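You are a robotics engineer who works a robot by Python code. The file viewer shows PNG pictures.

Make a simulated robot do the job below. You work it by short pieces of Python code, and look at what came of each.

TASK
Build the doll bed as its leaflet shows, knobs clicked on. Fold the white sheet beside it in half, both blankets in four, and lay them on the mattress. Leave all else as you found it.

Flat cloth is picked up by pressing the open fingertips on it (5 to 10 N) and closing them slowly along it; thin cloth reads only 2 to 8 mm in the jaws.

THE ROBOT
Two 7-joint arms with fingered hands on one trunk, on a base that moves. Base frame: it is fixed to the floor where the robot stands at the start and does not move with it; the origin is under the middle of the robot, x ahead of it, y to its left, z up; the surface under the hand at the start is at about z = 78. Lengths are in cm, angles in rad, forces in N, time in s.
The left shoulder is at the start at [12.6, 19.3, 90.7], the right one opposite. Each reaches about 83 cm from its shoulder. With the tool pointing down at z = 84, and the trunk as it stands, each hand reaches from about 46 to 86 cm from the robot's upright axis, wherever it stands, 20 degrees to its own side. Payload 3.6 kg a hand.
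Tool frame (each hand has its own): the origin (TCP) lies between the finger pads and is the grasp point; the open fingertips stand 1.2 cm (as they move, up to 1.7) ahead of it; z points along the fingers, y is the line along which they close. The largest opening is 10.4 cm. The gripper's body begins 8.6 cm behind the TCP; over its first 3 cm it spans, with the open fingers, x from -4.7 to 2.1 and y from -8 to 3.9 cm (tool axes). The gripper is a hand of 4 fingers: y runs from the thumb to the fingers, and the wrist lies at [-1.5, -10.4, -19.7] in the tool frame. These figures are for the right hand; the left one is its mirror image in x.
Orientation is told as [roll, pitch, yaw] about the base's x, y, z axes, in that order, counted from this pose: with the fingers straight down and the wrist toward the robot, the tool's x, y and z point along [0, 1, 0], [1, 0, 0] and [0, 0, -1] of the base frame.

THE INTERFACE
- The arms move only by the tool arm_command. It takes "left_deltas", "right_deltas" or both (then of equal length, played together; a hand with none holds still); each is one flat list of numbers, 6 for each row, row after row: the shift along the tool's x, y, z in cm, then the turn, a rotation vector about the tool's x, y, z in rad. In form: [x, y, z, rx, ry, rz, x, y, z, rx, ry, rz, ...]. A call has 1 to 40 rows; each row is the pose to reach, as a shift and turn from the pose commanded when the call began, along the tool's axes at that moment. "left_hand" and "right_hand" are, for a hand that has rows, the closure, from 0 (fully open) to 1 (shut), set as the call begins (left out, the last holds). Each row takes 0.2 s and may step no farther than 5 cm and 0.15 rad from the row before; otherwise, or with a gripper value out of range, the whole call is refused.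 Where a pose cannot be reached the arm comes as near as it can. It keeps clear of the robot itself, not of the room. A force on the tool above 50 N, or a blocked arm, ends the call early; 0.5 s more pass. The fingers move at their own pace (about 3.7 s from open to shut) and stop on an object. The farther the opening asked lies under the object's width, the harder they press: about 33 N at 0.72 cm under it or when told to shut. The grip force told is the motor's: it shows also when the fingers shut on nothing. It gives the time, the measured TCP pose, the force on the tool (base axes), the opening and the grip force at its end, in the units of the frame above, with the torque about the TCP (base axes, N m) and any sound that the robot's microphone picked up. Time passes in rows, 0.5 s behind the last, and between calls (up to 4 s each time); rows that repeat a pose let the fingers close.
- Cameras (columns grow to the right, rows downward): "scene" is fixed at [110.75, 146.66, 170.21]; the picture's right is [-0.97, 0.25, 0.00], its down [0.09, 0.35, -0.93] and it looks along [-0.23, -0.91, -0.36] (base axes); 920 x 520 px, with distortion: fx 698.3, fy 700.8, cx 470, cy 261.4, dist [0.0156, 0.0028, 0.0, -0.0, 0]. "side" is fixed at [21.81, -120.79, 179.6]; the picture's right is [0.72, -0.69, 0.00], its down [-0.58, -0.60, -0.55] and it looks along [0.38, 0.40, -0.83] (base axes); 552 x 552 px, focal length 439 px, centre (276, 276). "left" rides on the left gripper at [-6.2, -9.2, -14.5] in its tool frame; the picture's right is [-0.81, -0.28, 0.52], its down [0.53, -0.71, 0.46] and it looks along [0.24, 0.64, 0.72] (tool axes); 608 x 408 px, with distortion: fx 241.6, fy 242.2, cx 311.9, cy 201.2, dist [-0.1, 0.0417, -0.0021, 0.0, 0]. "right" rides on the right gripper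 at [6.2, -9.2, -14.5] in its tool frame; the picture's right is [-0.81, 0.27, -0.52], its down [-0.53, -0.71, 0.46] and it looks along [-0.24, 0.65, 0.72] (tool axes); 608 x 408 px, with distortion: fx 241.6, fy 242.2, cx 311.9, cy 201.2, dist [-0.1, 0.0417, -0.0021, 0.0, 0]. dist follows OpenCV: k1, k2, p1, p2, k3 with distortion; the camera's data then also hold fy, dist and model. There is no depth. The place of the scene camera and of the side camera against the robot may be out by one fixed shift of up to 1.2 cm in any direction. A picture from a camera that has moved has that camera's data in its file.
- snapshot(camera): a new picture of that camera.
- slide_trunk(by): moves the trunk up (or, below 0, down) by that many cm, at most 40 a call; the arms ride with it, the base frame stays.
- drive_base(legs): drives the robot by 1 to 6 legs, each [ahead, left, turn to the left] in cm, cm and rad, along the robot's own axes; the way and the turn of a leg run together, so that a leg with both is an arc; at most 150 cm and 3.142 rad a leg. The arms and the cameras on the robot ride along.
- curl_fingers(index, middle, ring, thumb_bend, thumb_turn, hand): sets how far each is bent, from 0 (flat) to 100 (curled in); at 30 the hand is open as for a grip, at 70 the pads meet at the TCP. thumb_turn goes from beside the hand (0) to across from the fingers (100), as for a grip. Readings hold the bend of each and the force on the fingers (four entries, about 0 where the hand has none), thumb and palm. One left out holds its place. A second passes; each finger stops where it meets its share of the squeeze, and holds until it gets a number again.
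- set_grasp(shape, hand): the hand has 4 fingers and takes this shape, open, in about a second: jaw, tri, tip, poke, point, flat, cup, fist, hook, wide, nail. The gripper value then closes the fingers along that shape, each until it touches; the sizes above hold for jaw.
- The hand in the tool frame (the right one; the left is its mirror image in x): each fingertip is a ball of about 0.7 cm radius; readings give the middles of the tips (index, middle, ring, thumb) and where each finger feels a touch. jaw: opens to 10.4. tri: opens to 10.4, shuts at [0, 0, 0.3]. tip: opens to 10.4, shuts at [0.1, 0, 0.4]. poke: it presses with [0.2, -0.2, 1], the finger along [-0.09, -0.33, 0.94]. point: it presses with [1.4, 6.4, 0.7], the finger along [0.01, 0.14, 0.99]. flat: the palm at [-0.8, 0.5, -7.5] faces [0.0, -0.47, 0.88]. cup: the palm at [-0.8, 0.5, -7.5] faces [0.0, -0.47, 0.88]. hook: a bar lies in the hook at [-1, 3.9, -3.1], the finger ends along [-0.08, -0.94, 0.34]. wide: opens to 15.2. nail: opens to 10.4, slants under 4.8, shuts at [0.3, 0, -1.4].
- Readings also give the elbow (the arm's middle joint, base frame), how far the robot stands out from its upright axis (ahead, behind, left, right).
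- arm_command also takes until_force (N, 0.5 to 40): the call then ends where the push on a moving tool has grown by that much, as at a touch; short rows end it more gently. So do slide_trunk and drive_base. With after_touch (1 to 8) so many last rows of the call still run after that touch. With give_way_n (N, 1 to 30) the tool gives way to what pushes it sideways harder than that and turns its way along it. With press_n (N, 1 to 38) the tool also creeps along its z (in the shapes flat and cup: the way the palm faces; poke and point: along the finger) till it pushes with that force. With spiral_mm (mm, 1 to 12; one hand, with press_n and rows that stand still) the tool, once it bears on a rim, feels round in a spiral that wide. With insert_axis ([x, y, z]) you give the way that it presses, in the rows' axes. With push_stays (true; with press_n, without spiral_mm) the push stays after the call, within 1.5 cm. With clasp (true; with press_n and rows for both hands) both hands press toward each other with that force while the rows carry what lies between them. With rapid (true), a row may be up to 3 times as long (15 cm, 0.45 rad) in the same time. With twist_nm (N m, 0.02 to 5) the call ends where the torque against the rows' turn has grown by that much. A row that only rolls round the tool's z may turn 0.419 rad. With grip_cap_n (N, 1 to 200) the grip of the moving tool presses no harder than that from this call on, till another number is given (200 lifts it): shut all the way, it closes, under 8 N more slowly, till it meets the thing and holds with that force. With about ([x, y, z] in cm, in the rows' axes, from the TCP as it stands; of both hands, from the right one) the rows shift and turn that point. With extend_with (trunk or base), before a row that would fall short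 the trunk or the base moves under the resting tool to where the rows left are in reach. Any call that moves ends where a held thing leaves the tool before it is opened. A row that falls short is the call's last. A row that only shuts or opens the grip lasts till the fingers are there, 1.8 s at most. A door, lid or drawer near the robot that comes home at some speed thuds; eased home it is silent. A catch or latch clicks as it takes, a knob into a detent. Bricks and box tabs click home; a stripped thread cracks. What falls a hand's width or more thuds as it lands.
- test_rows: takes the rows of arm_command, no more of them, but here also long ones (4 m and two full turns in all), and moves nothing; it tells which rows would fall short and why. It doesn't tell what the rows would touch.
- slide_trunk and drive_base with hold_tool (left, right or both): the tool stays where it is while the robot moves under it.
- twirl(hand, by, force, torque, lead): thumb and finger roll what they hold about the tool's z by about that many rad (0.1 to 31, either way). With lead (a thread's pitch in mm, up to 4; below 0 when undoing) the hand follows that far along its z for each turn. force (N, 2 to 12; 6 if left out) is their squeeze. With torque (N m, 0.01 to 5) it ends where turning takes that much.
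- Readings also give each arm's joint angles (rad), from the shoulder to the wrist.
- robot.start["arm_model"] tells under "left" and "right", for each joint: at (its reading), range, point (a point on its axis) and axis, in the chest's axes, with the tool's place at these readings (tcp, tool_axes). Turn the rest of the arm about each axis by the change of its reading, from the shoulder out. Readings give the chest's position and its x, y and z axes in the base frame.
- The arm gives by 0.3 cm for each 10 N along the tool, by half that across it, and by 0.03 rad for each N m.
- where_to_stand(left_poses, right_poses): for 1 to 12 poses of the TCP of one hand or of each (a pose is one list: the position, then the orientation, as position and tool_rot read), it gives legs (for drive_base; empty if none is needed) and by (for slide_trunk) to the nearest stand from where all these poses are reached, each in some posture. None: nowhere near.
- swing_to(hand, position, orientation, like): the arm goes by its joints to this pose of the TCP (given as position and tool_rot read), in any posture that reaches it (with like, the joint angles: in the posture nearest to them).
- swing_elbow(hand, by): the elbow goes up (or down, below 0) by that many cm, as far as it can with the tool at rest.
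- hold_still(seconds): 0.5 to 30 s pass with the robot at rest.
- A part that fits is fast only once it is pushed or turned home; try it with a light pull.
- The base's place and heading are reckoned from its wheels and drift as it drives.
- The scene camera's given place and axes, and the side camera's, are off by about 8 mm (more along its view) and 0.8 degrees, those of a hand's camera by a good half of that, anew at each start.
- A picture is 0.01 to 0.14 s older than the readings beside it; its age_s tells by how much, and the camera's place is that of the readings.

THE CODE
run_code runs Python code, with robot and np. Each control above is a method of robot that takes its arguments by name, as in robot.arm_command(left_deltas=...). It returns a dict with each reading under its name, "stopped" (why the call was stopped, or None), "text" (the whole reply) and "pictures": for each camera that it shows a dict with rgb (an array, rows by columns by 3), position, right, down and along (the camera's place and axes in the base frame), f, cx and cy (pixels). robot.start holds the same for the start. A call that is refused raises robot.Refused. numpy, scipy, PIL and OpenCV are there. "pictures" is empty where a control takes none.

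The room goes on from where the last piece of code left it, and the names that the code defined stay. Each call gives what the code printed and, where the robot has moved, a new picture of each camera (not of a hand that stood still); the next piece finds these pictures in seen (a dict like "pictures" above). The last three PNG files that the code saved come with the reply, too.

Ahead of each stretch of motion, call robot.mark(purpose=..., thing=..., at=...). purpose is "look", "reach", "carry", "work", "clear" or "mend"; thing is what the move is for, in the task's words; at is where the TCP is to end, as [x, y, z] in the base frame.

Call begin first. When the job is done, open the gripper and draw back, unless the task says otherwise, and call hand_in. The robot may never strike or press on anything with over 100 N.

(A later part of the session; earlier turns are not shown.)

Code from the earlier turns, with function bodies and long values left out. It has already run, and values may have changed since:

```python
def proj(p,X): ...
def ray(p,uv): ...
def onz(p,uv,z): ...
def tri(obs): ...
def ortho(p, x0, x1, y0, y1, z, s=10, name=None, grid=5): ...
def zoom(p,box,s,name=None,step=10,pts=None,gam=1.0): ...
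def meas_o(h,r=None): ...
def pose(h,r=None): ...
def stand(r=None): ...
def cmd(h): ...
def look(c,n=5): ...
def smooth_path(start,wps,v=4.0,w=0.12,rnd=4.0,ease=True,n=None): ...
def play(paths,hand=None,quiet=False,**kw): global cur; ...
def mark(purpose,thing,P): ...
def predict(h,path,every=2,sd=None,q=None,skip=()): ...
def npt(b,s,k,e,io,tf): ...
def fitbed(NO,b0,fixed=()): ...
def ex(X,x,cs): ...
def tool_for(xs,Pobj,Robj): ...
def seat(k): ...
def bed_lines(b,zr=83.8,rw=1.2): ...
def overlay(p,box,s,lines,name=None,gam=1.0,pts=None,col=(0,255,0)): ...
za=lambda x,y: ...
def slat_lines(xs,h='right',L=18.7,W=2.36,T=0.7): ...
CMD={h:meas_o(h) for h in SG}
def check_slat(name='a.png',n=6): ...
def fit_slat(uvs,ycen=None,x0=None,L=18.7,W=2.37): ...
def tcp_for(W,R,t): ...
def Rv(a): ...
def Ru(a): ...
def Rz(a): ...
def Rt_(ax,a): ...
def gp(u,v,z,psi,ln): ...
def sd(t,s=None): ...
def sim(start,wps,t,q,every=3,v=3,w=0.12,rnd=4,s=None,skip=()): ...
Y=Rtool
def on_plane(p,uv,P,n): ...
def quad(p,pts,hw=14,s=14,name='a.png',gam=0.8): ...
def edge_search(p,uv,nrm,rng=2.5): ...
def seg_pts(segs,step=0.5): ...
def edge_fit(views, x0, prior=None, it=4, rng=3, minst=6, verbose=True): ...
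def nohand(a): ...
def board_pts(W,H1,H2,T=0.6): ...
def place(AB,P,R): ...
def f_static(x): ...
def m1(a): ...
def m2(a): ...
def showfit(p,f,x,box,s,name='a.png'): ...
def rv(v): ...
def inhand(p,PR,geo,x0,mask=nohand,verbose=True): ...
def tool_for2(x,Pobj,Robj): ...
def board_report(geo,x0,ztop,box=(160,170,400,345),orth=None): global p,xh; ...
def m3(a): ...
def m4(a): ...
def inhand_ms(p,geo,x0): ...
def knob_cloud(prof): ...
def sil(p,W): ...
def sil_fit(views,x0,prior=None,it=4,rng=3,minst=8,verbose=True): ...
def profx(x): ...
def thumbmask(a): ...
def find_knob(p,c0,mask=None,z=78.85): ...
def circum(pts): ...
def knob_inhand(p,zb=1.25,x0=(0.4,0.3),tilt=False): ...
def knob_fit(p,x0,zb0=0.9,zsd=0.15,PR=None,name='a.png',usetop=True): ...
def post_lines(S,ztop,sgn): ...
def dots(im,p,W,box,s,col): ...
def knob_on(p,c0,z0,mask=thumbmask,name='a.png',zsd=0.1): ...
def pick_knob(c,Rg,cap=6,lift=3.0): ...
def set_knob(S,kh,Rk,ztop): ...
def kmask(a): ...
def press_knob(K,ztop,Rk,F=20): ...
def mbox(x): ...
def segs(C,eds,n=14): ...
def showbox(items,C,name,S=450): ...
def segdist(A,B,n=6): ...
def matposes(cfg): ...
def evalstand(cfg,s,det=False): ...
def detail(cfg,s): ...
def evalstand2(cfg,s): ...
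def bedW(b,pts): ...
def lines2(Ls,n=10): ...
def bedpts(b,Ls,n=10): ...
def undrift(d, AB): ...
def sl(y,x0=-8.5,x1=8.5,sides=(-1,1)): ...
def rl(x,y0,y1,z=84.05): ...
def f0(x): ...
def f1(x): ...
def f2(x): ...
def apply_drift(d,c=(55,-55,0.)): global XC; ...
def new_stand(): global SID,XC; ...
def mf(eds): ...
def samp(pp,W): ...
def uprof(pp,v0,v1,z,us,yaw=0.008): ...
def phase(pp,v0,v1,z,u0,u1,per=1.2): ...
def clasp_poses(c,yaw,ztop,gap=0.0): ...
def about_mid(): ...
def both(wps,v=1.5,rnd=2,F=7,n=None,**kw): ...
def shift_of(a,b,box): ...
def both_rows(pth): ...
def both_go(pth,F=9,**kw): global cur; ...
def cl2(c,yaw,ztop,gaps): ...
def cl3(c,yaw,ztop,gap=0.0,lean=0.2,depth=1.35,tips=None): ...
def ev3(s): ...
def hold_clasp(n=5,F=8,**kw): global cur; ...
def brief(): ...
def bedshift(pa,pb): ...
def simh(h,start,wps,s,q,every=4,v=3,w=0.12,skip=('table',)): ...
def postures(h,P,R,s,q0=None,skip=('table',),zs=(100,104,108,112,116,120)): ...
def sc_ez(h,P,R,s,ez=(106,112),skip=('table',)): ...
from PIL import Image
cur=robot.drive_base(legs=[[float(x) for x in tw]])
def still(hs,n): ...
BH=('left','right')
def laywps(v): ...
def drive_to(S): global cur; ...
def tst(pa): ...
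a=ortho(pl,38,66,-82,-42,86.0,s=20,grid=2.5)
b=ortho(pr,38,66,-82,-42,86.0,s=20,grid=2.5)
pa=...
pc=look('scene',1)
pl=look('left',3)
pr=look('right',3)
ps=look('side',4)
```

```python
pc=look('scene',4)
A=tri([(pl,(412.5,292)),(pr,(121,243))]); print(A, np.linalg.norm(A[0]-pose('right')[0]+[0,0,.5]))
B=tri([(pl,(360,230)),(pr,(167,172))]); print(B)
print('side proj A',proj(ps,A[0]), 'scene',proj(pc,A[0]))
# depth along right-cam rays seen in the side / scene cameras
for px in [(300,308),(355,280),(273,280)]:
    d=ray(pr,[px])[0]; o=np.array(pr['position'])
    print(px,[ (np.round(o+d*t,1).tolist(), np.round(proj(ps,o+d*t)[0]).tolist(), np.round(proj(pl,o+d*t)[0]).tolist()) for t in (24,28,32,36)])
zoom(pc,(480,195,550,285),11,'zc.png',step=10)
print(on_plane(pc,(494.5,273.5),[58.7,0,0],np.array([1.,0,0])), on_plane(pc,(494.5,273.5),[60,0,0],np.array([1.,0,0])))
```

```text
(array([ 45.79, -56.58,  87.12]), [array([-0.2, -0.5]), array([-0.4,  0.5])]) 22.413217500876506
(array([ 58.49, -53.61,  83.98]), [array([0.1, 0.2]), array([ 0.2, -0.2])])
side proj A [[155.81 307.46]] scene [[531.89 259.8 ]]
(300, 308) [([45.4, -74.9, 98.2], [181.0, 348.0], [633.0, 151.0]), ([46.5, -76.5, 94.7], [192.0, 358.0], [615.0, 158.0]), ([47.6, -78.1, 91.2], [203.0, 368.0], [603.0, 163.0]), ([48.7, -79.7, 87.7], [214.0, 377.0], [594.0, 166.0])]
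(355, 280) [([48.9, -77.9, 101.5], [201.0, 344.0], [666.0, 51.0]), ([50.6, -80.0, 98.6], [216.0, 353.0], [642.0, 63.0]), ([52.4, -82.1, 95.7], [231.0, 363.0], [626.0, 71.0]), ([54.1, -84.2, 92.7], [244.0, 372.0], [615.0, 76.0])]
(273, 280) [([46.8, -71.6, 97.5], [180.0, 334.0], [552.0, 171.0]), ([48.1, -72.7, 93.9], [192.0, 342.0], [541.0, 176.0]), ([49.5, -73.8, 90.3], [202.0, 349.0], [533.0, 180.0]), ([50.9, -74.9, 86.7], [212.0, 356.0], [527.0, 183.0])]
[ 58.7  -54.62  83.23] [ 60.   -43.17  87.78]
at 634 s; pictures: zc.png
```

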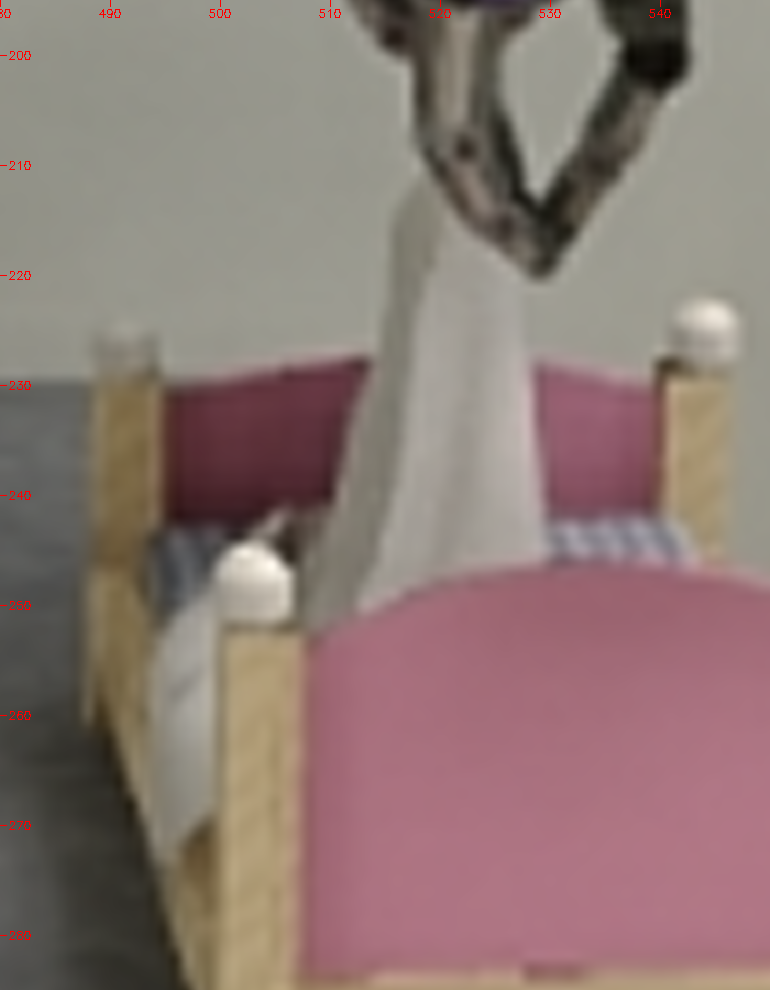

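```python
for h in BH: CMD[h]=meas_o(h)
for z,l in [(122,0.4),(126,0.6),(130,0.8)]:
    p=smooth_path(cmd('right'),[(np.array([48,-70,z]),Y(0,l))],v=2.5)
    print(z,l,tst({'right':p})); predict('right',p,every=100)
```

```text
122 0.4 True
0 [ 48.01 -71.67 104.59] [ 1.93  0.69 -1.11  1.66  1.13 -1.41  0.59] elb [ 14.04 -86.76 113.24] room 21.0 self 11.3 dq 0.03 cam [-3.3  8.9]
9 [ 48. -70. 122.] [ 2.21  0.73 -1.08  1.76  1.12 -1.34  0.7 ] elb [ 12.45 -87.45 120.26] room 31.1 self 11.7 dq 0.01 cam [-4.5  8.4]
126 0.6 True
0 [ 48.01 -71.69 104.5 ] [ 1.93  0.69 -1.11  1.66  1.13 -1.41  0.59] elb [ 14.01 -86.79 113.19] room 20.9 self 11.3 dq 0.04 cam [-3.3  8.9]
11 [ 48. -70. 126.] [ 2.23  0.79 -1.08  1.85  1.01 -1.22  0.78] elb [ 10.87 -88.41 120.55] room 32.5 self 11.1 dq 0.01 cam [-5.4  7.7]
130 0.8 True
0 [ 48.01 -71.7  104.43] [ 1.93  0.69 -1.11  1.66  1.13 -1.41  0.59] elb [ 14.   -86.79 113.15] room 20.8 self 11.3 dq 0.04 cam [-3.3  8.9]
13 [ 48. -70. 130.] [ 2.23  0.83 -1.07  1.91  0.86 -1.1   0.87] elb [  9.73 -89.07 120.57] room 33.4 self 10.4 dq 0.01 cam [-6.3  7. ]
at 634 s; pictures: scene, side
```

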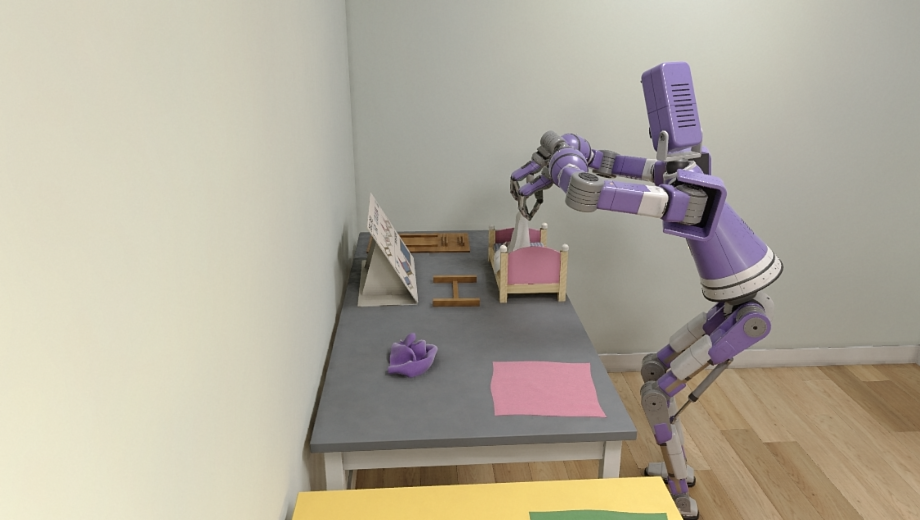

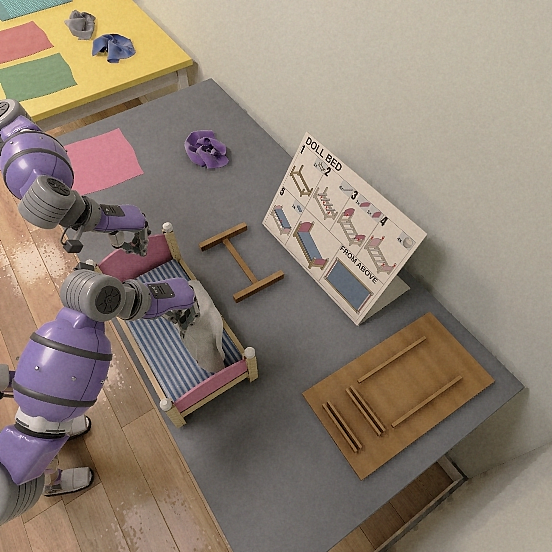

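```python
p=smooth_path(cmd('right'),[(np.array([48,-71,128.]),Y(0,0.5))],v=2.2)
mark('mend','white sheet',(48,-71,128))
r=play({'right':p})
pl=look('left',3); pr=look('right',3); pc=look('scene',3); ps=look('side',3)
zoom(pc,(470,100,580,280),6,'zc.png',step=20)
zoom(ps,(110,230,260,400),6,'zs.png',step=20)
zoom(pl,(330,0,608,320),3.4,'zl.png',step=50,gam=0.75)
```

```text
t 637.0 stopped: None | trunk 23.8
 right P [ 48.09 -70.88 128.06] rpy [-0.005 -0.497  0.   ] F [ 0.07 -0.39  0.3 ] Tq [0.05 0.08 0.07] w 0.00 g 10.1 ff [0.0, 0.1, 0.0, 0.0, 0.0, 0.1]
   q [ 2.26  0.68 -0.94  1.71  1.08 -1.4   0.64] elb [ 13.74 -87.03 121.1 ] camfore [-3.7  8.7]
  > right joints allow a turn about the tool's z of: [2.269, -1.745]
  > stops so far: 1
at 638 s; pictures: scene, right, side, zc.png, zs.png, zl.png
```

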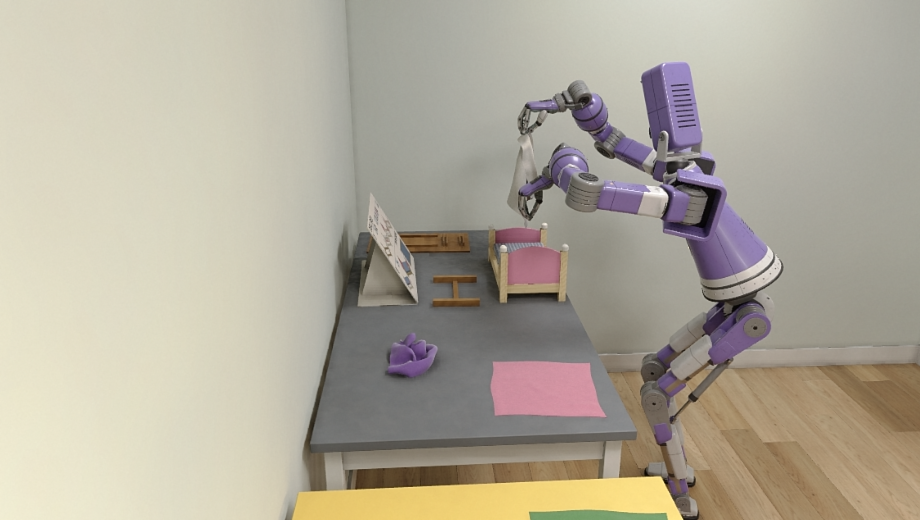

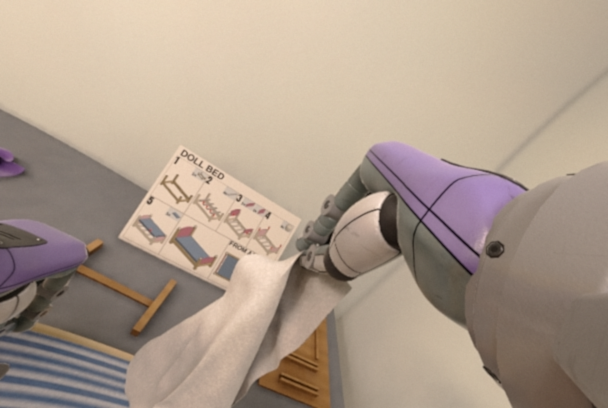

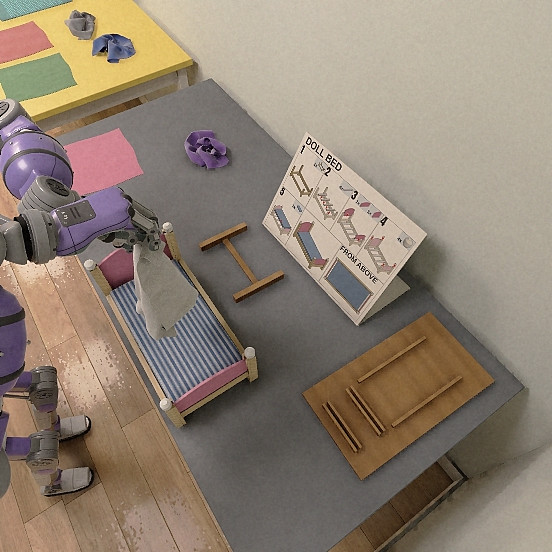

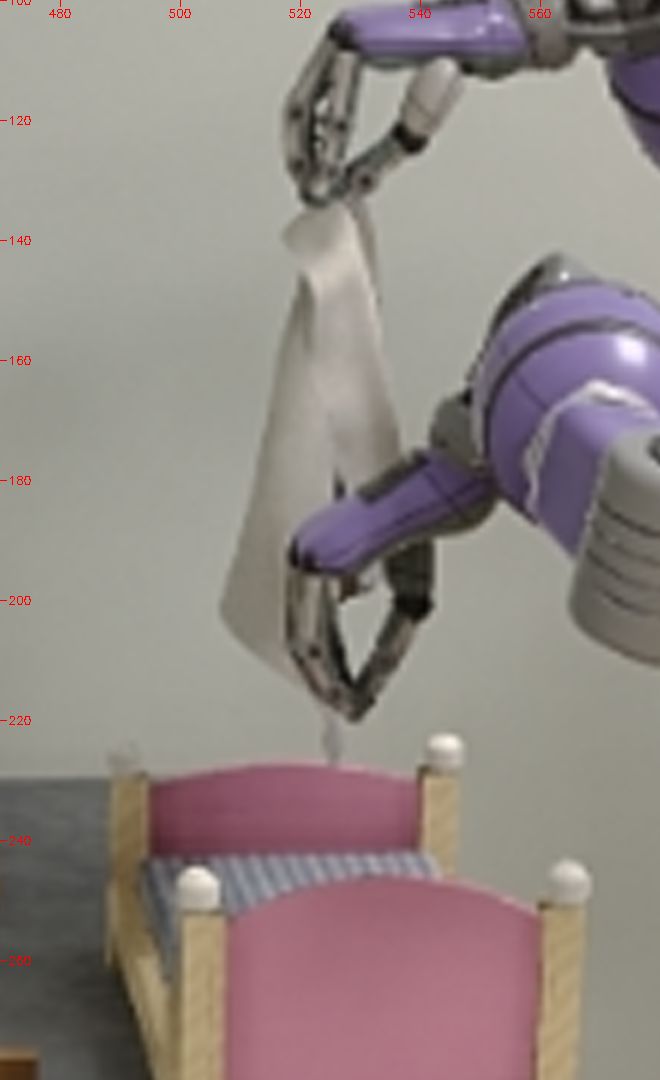

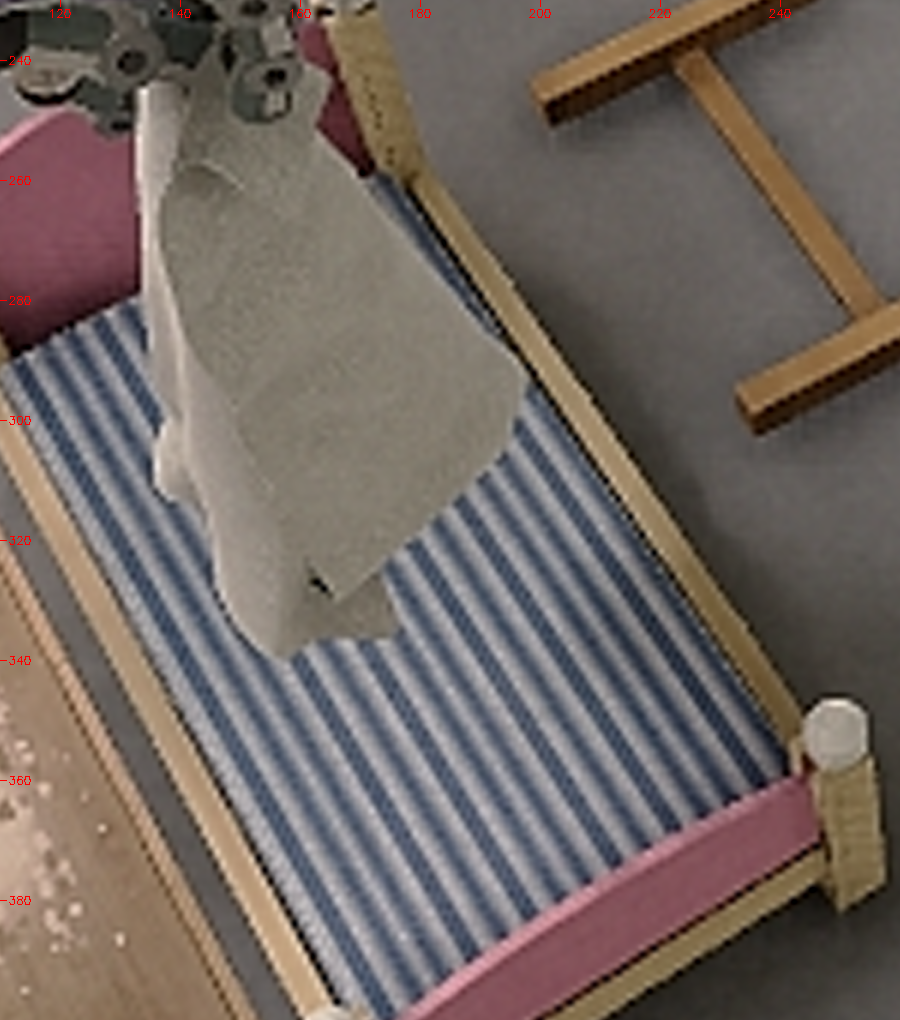

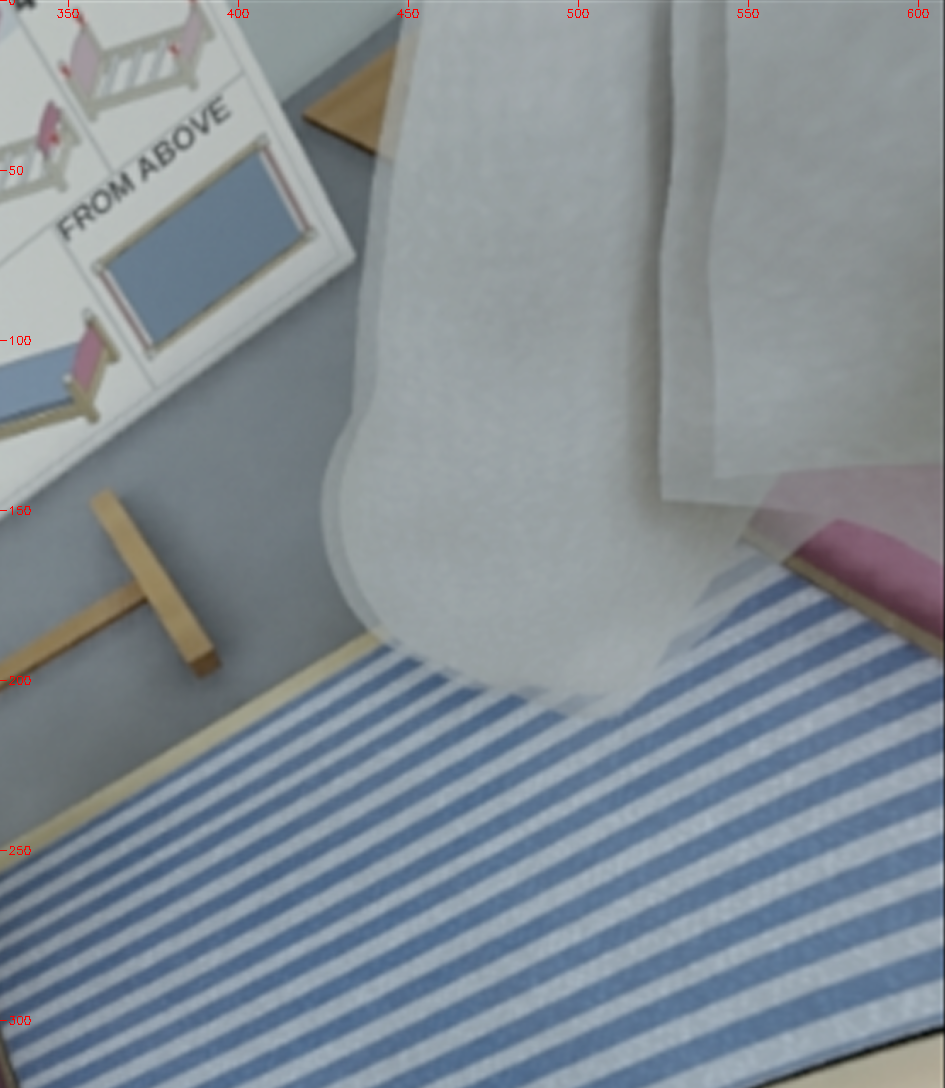

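```python
import time
for i in range(4): _=robot.snapshot(camera='left')
pl=look('left',1); pr=look('right',1); pc=look('scene',2); ps=look('side',2)
zoom(pc,(470,100,580,280),6,'zc.png',step=10)
zoom(ps,(110,220,230,360),7.5,'zs.png',step=10)
zoom(pl,(380,0,608,260),4,'zl.png',step=20,gam=0.75)
```

```text
at 638 s; pictures: zc.png, zs.png, zl.png
```

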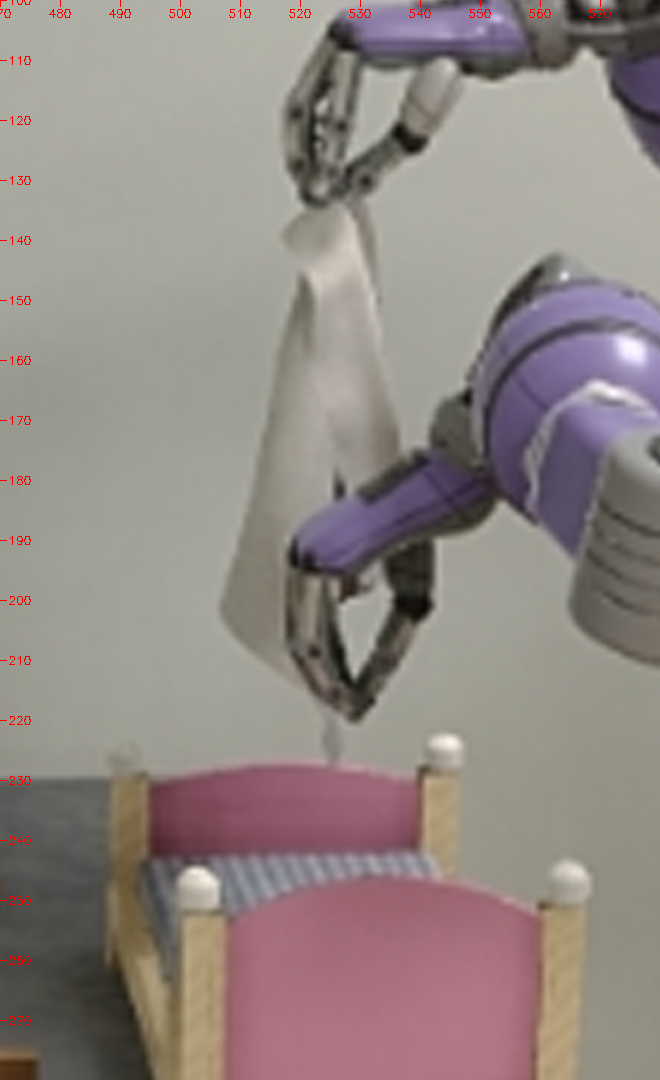

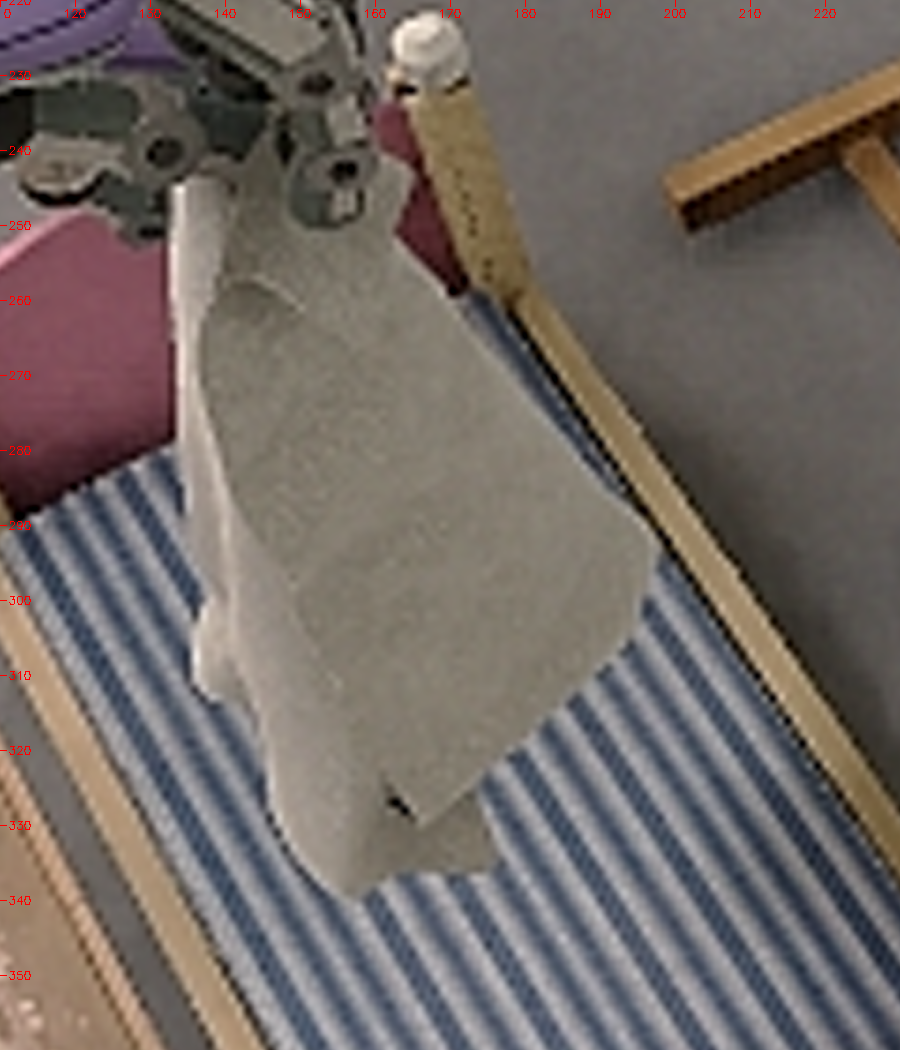

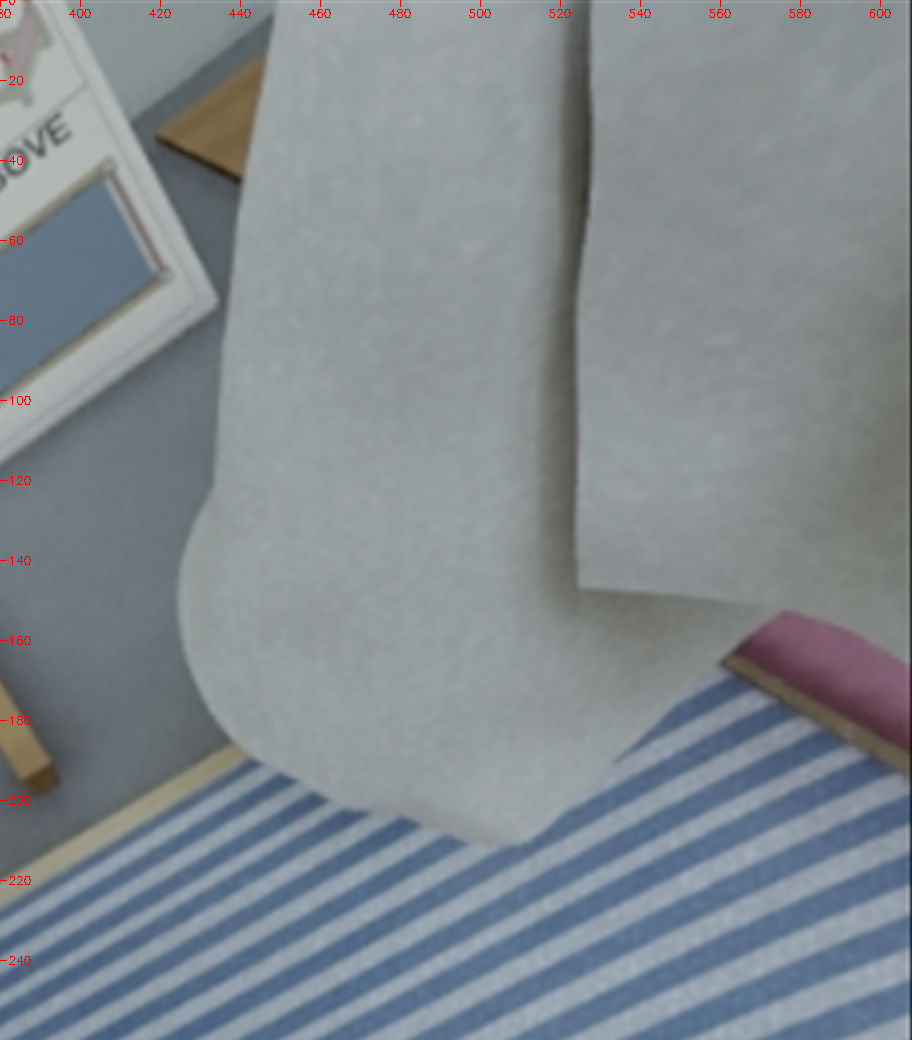

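```python
Pr=pose('right')[0]
print('lowest',tri([(pl,(510,211)),(ps,(176,335)),(pc,(525.5,228))]))
print('lowest l+s',tri([(pl,(510,211)),(ps,(176,335))]))
def epi(p,px,others,ts):
    d=ray(p,[px])[0]; o=np.array(p['position'])
    for t in ts:
        X=o+d*t; print(np.round(X,1),'dist',round(np.linalg.norm(X-Pr),1),[np.round(proj(q,X)[0],0).tolist() for q in others])
print('C1'); epi(pl,(524.5,146.5),[ps,pc,pr],[12,14,16,18,20,22,24])
print('C2'); epi(ps,(165.5,330),[pl,pc,pr],[86,88,90,92,94,96,98])
print('fold far'); epi(ps,(197,293),[pl,pc,pr],[94,96,98,100,102,104])
zoom(pr,(100,200,400,408),3.6,'zr.png',step=20)
```

```text
lowest (array([ 46.4 , -69.02,  94.09]), [array([ 8.3, -0.4]), array([ 0.1, -2.5]), array([-0.2,  0.9])])
lowest l+s (array([ 46.57, -68.91,  93.21]), [array([4.4, 2.9]), array([ 1.4, -1.5])])
C1
[ 43.7 -64.9 109.6] dist 19.9 [[137.0, 287.0], [537.0, 189.0], [128.0, 387.0]]
[ 44.5 -65.9 108. ] dist 21.0 [[145.0, 293.0], [534.0, 193.0], [139.0, 388.0]]
[ 45.3 -66.8 106.4] dist 22.2 [[153.0, 298.0], [531.0, 197.0], [149.0, 389.0]]
[ 46.1 -67.7 104.8] dist 23.5 [[161.0, 304.0], [528.0, 200.0], [157.0, 390.0]]
[ 46.9 -68.6 103.3] dist 24.9 [[168.0, 309.0], [525.0, 204.0], [164.0, 391.0]]
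[ 47.7 -69.5 101.7] dist 26.4 [[176.0, 314.0], [522.0, 208.0], [171.0, 392.0]]
[ 48.5 -70.4 100.1] dist 28.0 [[183.0, 319.0], [519.0, 211.0], [177.0, 392.0]]
C2
[ 44.4 -73.  104.4] dist 24.1 [[703.0, 99.0], [530.0, 197.0], [195.0, 428.0]]
[ 44.4 -72.  102.6] dist 25.7 [[635.0, 141.0], [530.0, 203.0], [180.0, 432.0]]
[ 44.5 -71.  100.9] dist 27.4 [[594.0, 169.0], [530.0, 209.0], [165.0, 435.0]]
[ 44.6 -70.1  99.1] dist 29.1 [[566.0, 191.0], [531.0, 214.0], [150.0, 439.0]]
[ 44.6 -69.1  97.4] dist 30.9 [[544.0, 209.0], [531.0, 220.0], [135.0, 443.0]]
[ 44.7 -68.1  95.7] dist 32.7 [[526.0, 224.0], [531.0, 225.0], [120.0, 447.0]]
[ 44.8 -67.1  93.9] dist 34.5 [[511.0, 236.0], [531.0, 231.0], [106.0, 451.0]]
fold far
[ 53.9 -66.4  99.9] dist 29.1 [[435.0, 139.0], [506.0, 216.0], [168.0, 340.0]]
[ 54.1 -65.4  98.2] dist 31.0 [[427.0, 155.0], [505.0, 221.0], [158.0, 341.0]]
[ 54.4 -64.3  96.5] dist 32.8 [[419.0, 168.0], [505.0, 227.0], [148.0, 343.0]]
[ 54.7 -63.3  94.8] dist 34.7 [[413.0, 180.0], [504.0, 232.0], [139.0, 344.0]]
[ 54.9 -62.2  93.1] dist 36.6 [[407.0, 191.0], [504.0, 238.0], [130.0, 345.0]]
[ 55.2 -61.2  91.5] dist 38.5 [[401.0, 200.0], [503.0, 244.0], [121.0, 347.0]]
at 638 s; pictures: zr.png
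```

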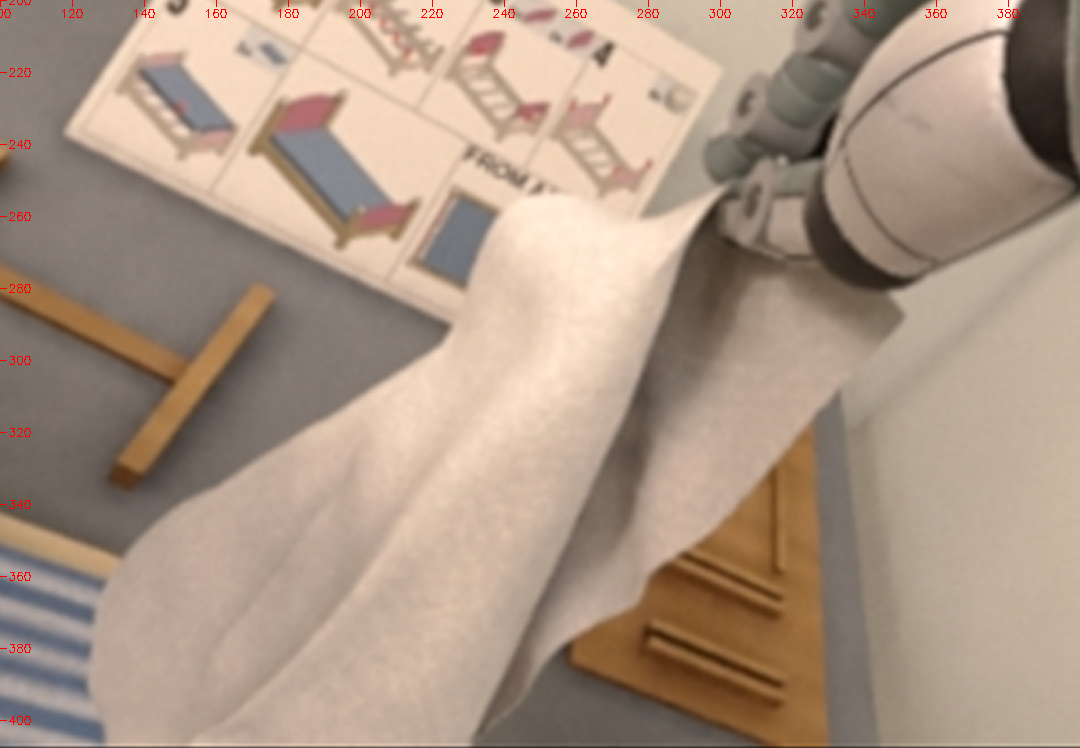

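```python
for px,z in [((524.5,146.5),104.8),((548,148.5),104.5),((570,151),104.2),((608,165),103.5),((425,150),101),((425,150),103),((510,211),93.5),((560,165),97),((560,165),100),((535,190),95)]:
    print(px,z,onz(pl,[px],z))
print('edge up'); epi(pl,(528,20),[ps,pc,pr],[12,14,16,18])
print('bulge',tri([(pl,(425,150)),(pc,(507,201))]), tri([(ps,(197,293)),(pc,(507,201))]))
print('lobe1'); epi(ps,(137,311),[pl,pc,pr],[84,86,88,90,92])
print('lobe2'); epi(ps,(156,339),[pl,pc,pr],[84,86,88,90,92])
```

```text
(524.5, 146.5) 104.8 [[ 46.11 -67.7  104.8 ]]
(548, 148.5) 104.5 [[ 45.45 -68.48 104.5 ]]
(570, 151) 104.2 [[ 44.86 -69.14 104.2 ]]
(608, 165) 103.5 [[ 43.59 -69.85 103.5 ]]
(425, 150) 101 [[ 52.61 -64.72 101.  ]]
(425, 150) 103 [[ 51.09 -64.14 103.  ]]
(510, 211) 93.5 [[ 46.9  -68.72  93.5 ]]
(560, 165) 97 [[ 47.16 -72.54  97.  ]]
(560, 165) 100 [[ 46.02 -70.76 100.  ]]
(535, 190) 95 [[ 47.01 -70.86  95.  ]]
edge up
[ 46.  -66.5 112.6] dist 16.2 [[148.0, 278.0], [529.0, 179.0], [174.0, 349.0]]
[ 47.2 -67.7 111.5] dist 16.9 [[158.0, 283.0], [525.0, 181.0], [188.0, 348.0]]
[ 48.4 -68.9 110.5] dist 17.7 [[168.0, 287.0], [521.0, 184.0], [199.0, 346.0]]
[ 49.6 -70.1 109.4] dist 18.8 [[178.0, 292.0], [517.0, 186.0], [209.0, 345.0]]
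bulge (array([ 52.32, -64.61, 104.29]), [array([ -6.6, -23.1]), array([4. , 3.6])]) (array([ 53.15, -69.12, 104.32]), [array([-0.1,  0. ]), array([-0.1, -0. ])])
lobe1
[ 41.6 -69.2 108.9] dist 20.3 [[840.0, 93.0], [540.0, 187.0], [159.0, 439.0]]
[ 41.6 -68.1 107.3] dist 22.0 [[675.0, 166.0], [541.0, 193.0], [138.0, 444.0]]
[ 41.6 -67.  105.6] dist 23.7 [[605.0, 204.0], [541.0, 199.0], [116.0, 451.0]]
[ 41.6 -65.9 103.9] dist 25.5 [[563.0, 231.0], [541.0, 204.0], [94.0, 458.0]]
[ 41.6 -64.8 102.3] dist 27.3 [[533.0, 251.0], [542.0, 210.0], [71.0, 466.0]]
lobe2
[ 42.1 -74.5 105.8] dist 23.4 [[1243.0, -16.0], [536.0, 192.0], [204.0, 460.0]]
[ 42.1 -73.5 104. ] dist 24.9 [[879.0, 110.0], [536.0, 198.0], [186.0, 465.0]]
[ 42.1 -72.5 102.3] dist 26.5 [[734.0, 163.0], [537.0, 203.0], [169.0, 470.0]]
[ 42.1 -71.6 100.5] dist 28.2 [[661.0, 194.0], [537.0, 209.0], [151.0, 475.0]]
[ 42.1 -70.6  98.8] dist 29.9 [[616.0, 217.0], [537.0, 215.0], [134.0, 481.0]]
at 638 s; pictures: none, as the robot has not moved
```

```python
e=np.array([0.65,0.76,0]); nn=np.array([-0.76,0.65,0]); Ed=np.array([46.4,-67.6,107.1])
Rl=Rz(-0.32)@Y(0,0,-1.25)
def tcpF(s,back=1.1): return Ed+s*e-back*nn-2.35*Rl[:,1]-0.4*Rl[:,2]
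print(Rl, tcpF(2.5), tcpF(-0.8))
for h in BH: CMD[h]=meas_o(h)
p=smooth_path(cmd('left'),[(tcpF(2.5)-3*Rl[:,2]+[0,0,0.5],Rl),(tcpF(2.5),Rl)],v=2.5,w=0.11)
print(len(p),tst({'left':p})); predict('left',p,every=3)
postures('left',tcpF(-0.8),Rl,stand())
```

```text
[[ 0.1   0.95 -0.3 ]
 [ 0.3  -0.31 -0.9 ]
 [-0.95  0.   -0.32]] [ 46.75 -65.32 107.23] [ 44.6  -67.82 107.23]
17 True
0 [ 47.98 -53.1  104.05] [ 2.21  0.48 -1.48  1.81  1.1  -1.7   1.57] elb [ 37.11 -22.62 119.78] room 17.1 self 8.5 dq 0.04 cam [-7.   6.4]
3 [ 47.91 -54.87 104.91] [ 2.14  0.57 -1.4   1.87  1.1  -1.53  1.6 ] elb [ 36.95 -19.81 118.11] room 17.0 self 9.6 dq 0.07 cam [-8.   5.1]
6 [ 47.83 -57.17 106.03] [ 2.04  0.67 -1.31  1.91  1.11 -1.25  1.63] elb [ 36.37 -16.65 115.57] room 16.1 self 10.9 dq 0.10 cam [-9.   2.8]
9 [ 47.75 -59.47 107.15] [ 1.91  0.74 -1.25  1.92  1.1  -0.94  1.65] elb [ 35.59 -14.57 112.46] room 14.5 self 11.9 dq 0.10 cam [-9.3  1.6]
12 [ 47.67 -61.77 108.26] [ 1.73  0.74 -1.15  1.88  1.1  -0.64  1.63] elb [ 34.8  -14.22 108.29] room 12.6 self 12.1 dq 0.10 cam [-8.7  3.7]
15 [ 46.86 -64.99 107.4 ] [ 1.65  0.66 -1.14  1.84  1.   -0.53  1.69] elb [ 34.91 -16.44 105.87] room 9.4 self 11.3 dq 0.05 cam [-8.3  4.5]
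16 [ 46.75 -65.32 107.23] [ 1.65  0.65 -1.14  1.83  0.98 -0.53  1.69] elb [ 34.93 -16.73 105.66] room 9.1 self 11.2 dq 0.01 cam [-8.3  4.5]
   left [ 33.65 -20.78 100.43] [ 1.46  0.48 -0.9   1.86  0.87 -0.73  1.62] room 5.7 self 9.7 [-9.   3.1]
   left [ 34.89 -19.21 103.76] [ 1.59  0.56 -1.08  1.86  0.85 -0.62  1.77] room 7.1 self 10.3 [-8.7  3.6]
   left [ 35.82 -18.18 107.39] [ 1.74  0.61 -1.27  1.86  0.79 -0.52  1.95] room 8.6 self 10.7 [-8.3  4.6]
   left [ 36.51 -17.7  111.97] [ 1.93  0.64 -1.52  1.86  0.64 -0.4   2.25] room 9.7 self 10.7 [-7.5  5.8]
   left [ 36.7  -17.92 115.85] [ 2.1   0.63 -1.73  1.86  0.41 -0.33  2.6 ] room 9.8 self 10.4 [-6.6  6.8]
at 638 s; pictures: scene, side
```

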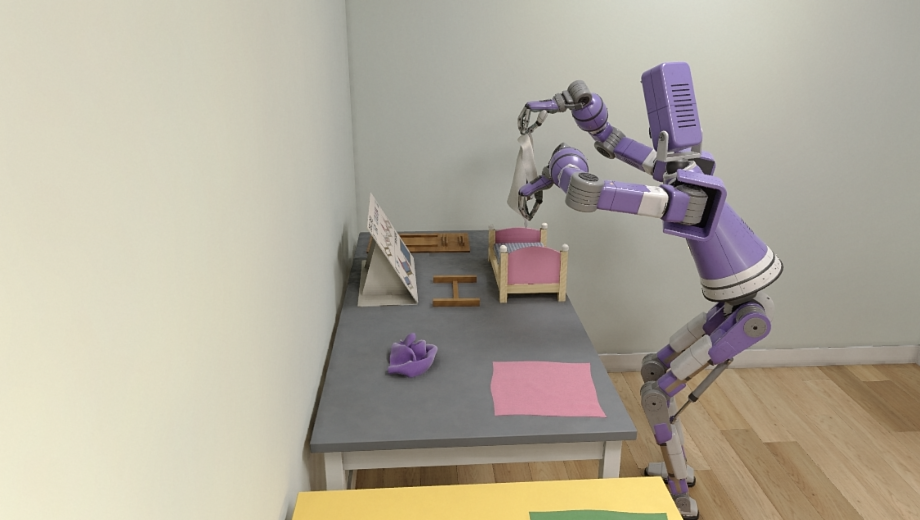

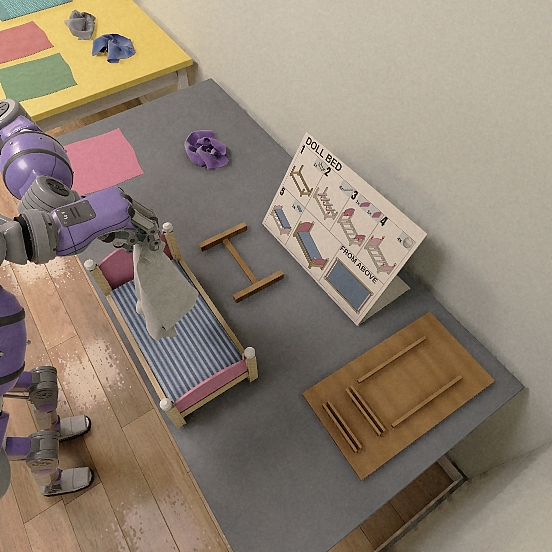

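```python
pl0,pc0,ps0=pl,pc,ps
p=smooth_path(cmd('left'),[(tcpF(2.5)-3*Rl[:,2]+[0,0,0.3],Rl)],v=2.5,w=0.12)
mark('mend','white sheet',tcpF(-0.8))
r=play({'left':p},{'left':0.68},grip_cap_n=10)
pl=look('left',3)
zoom(pl,(220,60,520,408),3,'zl.png',step=20,gam=0.75,pts=proj(pl,np.array([[46.1,-67.7,104.8],Ed])))
```

```text
t 640.9 stopped: None | trunk 23.9
 left P [ 47.66 -62.68 108.45] rpy [-1.253  0.002 -0.318] F [-0.08 -0.12 -0.7 ] Tq [-0.11 -0.02  0.01] w 3.36 g 0.1 ff [0.1, 0.1, 0.0, 0.0, 0.0, 0.0]
   q [ 1.7   0.74 -1.12  1.88  1.09 -0.52  1.64] elb [ 34.91 -14.43 106.7 ] camfore [-8.3  4.6]
  > left joints allow a turn about the tool's z of: [2.618, -2.793]
  > stops so far: 1
at 641 s; pictures: scene, left, side, zl.png
```

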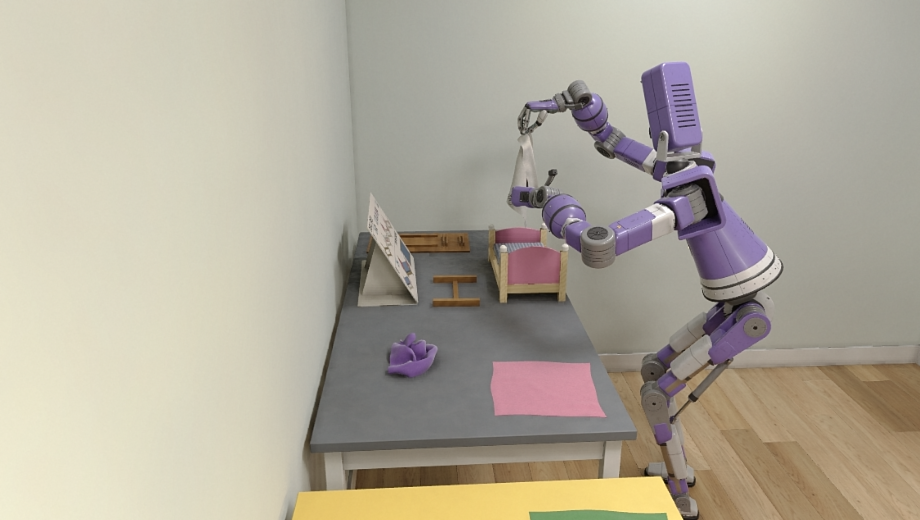

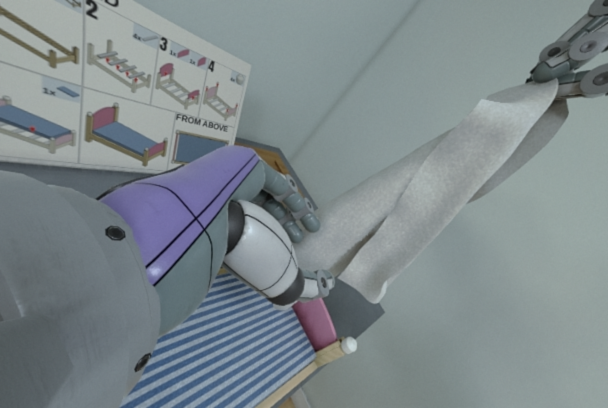

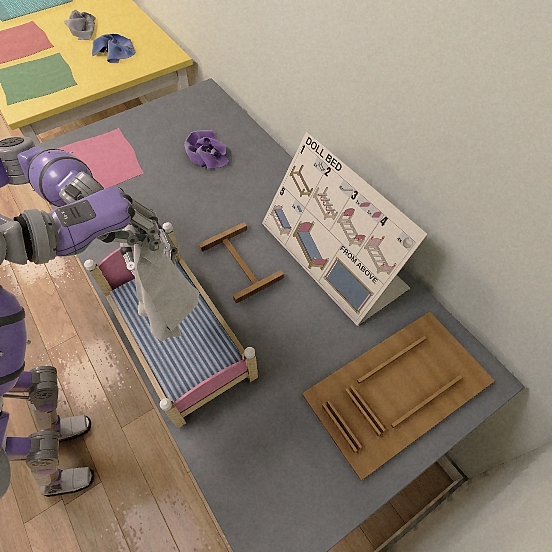

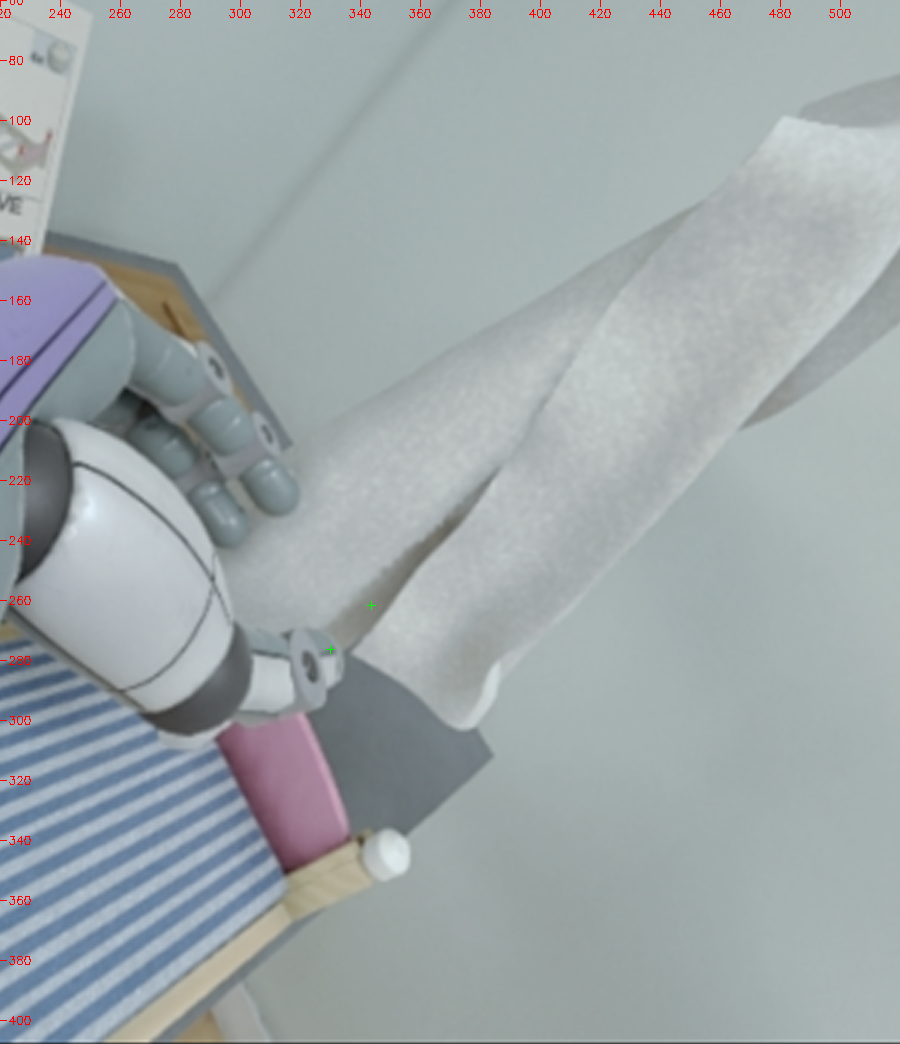

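```python
pc=look('scene',3); ps=look('side',3); pr=look('right',3)
print(tri([(pl0,(524.5,146.5)),(pl,(337.5,277))]))
print('corner'); epi(pl,(337.5,277),[ps,pc,pr],[19,20,21,22,23,24])
print('edge'); epi(pl,(360,246),[ps,pc,pr],[18,19,20,21,22])
print('edge2'); epi(pl,(387,216),[ps,pc,pr],[17,18,19,20,21])
zoom(pc,(495,120,565,230),9,'zc.png',step=10)
zoom(ps,(110,220,230,360),7.5,'zs.png',step=10)
zoom(pr,(60,220,360,408),3.6,'zr.png',step=20)
```

```text
(array([ 45.52, -67.03, 105.98]), [array([-0.1, -0.3]), array([-0. ,  0.2])])
corner
[ 45.  -63.5 108.5] dist 21.2 [[142.0, 281.0], [533.0, 193.0], [120.0, 370.0]]
[ 45.2 -64.3 107.9] dist 21.4 [[145.0, 286.0], [532.0, 194.0], [128.0, 375.0]]
[ 45.3 -65.1 107.3] dist 21.7 [[148.0, 290.0], [532.0, 195.0], [135.0, 379.0]]
[ 45.4 -66.  106.7] dist 22.0 [[151.0, 294.0], [531.0, 196.0], [142.0, 384.0]]
[ 45.5 -66.8 106.2] dist 22.4 [[154.0, 299.0], [530.0, 197.0], [149.0, 388.0]]
[ 45.6 -67.6 105.6] dist 22.8 [[157.0, 303.0], [529.0, 198.0], [156.0, 392.0]]
edge
[ 45.9 -63.9 111.3] dist 18.3 [[143.0, 273.0], [531.0, 185.0], [141.0, 346.0]]
[ 46.1 -64.8 110.8] dist 18.4 [[147.0, 277.0], [530.0, 185.0], [150.0, 351.0]]
[ 46.2 -65.7 110.4] dist 18.5 [[150.0, 281.0], [529.0, 186.0], [158.0, 355.0]]
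[ 46.4 -66.5 110. ] dist 18.7 [[154.0, 285.0], [528.0, 187.0], [166.0, 359.0]]
[ 46.6 -67.4 109.5] dist 18.9 [[157.0, 289.0], [527.0, 187.0], [174.0, 363.0]]
edge2
[ 46.4 -63.9 114.2] dist 15.6 [[141.0, 262.0], [530.0, 176.0], [155.0, 324.0]]
[ 46.6 -64.8 113.9] dist 15.4 [[145.0, 266.0], [529.0, 176.0], [165.0, 329.0]]
[ 46.8 -65.8 113.7] dist 15.3 [[149.0, 270.0], [528.0, 177.0], [175.0, 333.0]]
[ 47.  -66.7 113.4] dist 15.3 [[152.0, 274.0], [527.0, 177.0], [184.0, 336.0]]
[ 47.2 -67.6 113.1] dist 15.4 [[156.0, 278.0], [525.0, 177.0], [193.0, 340.0]]
at 641 s; pictures: zc.png, zs.png, zr.png
```

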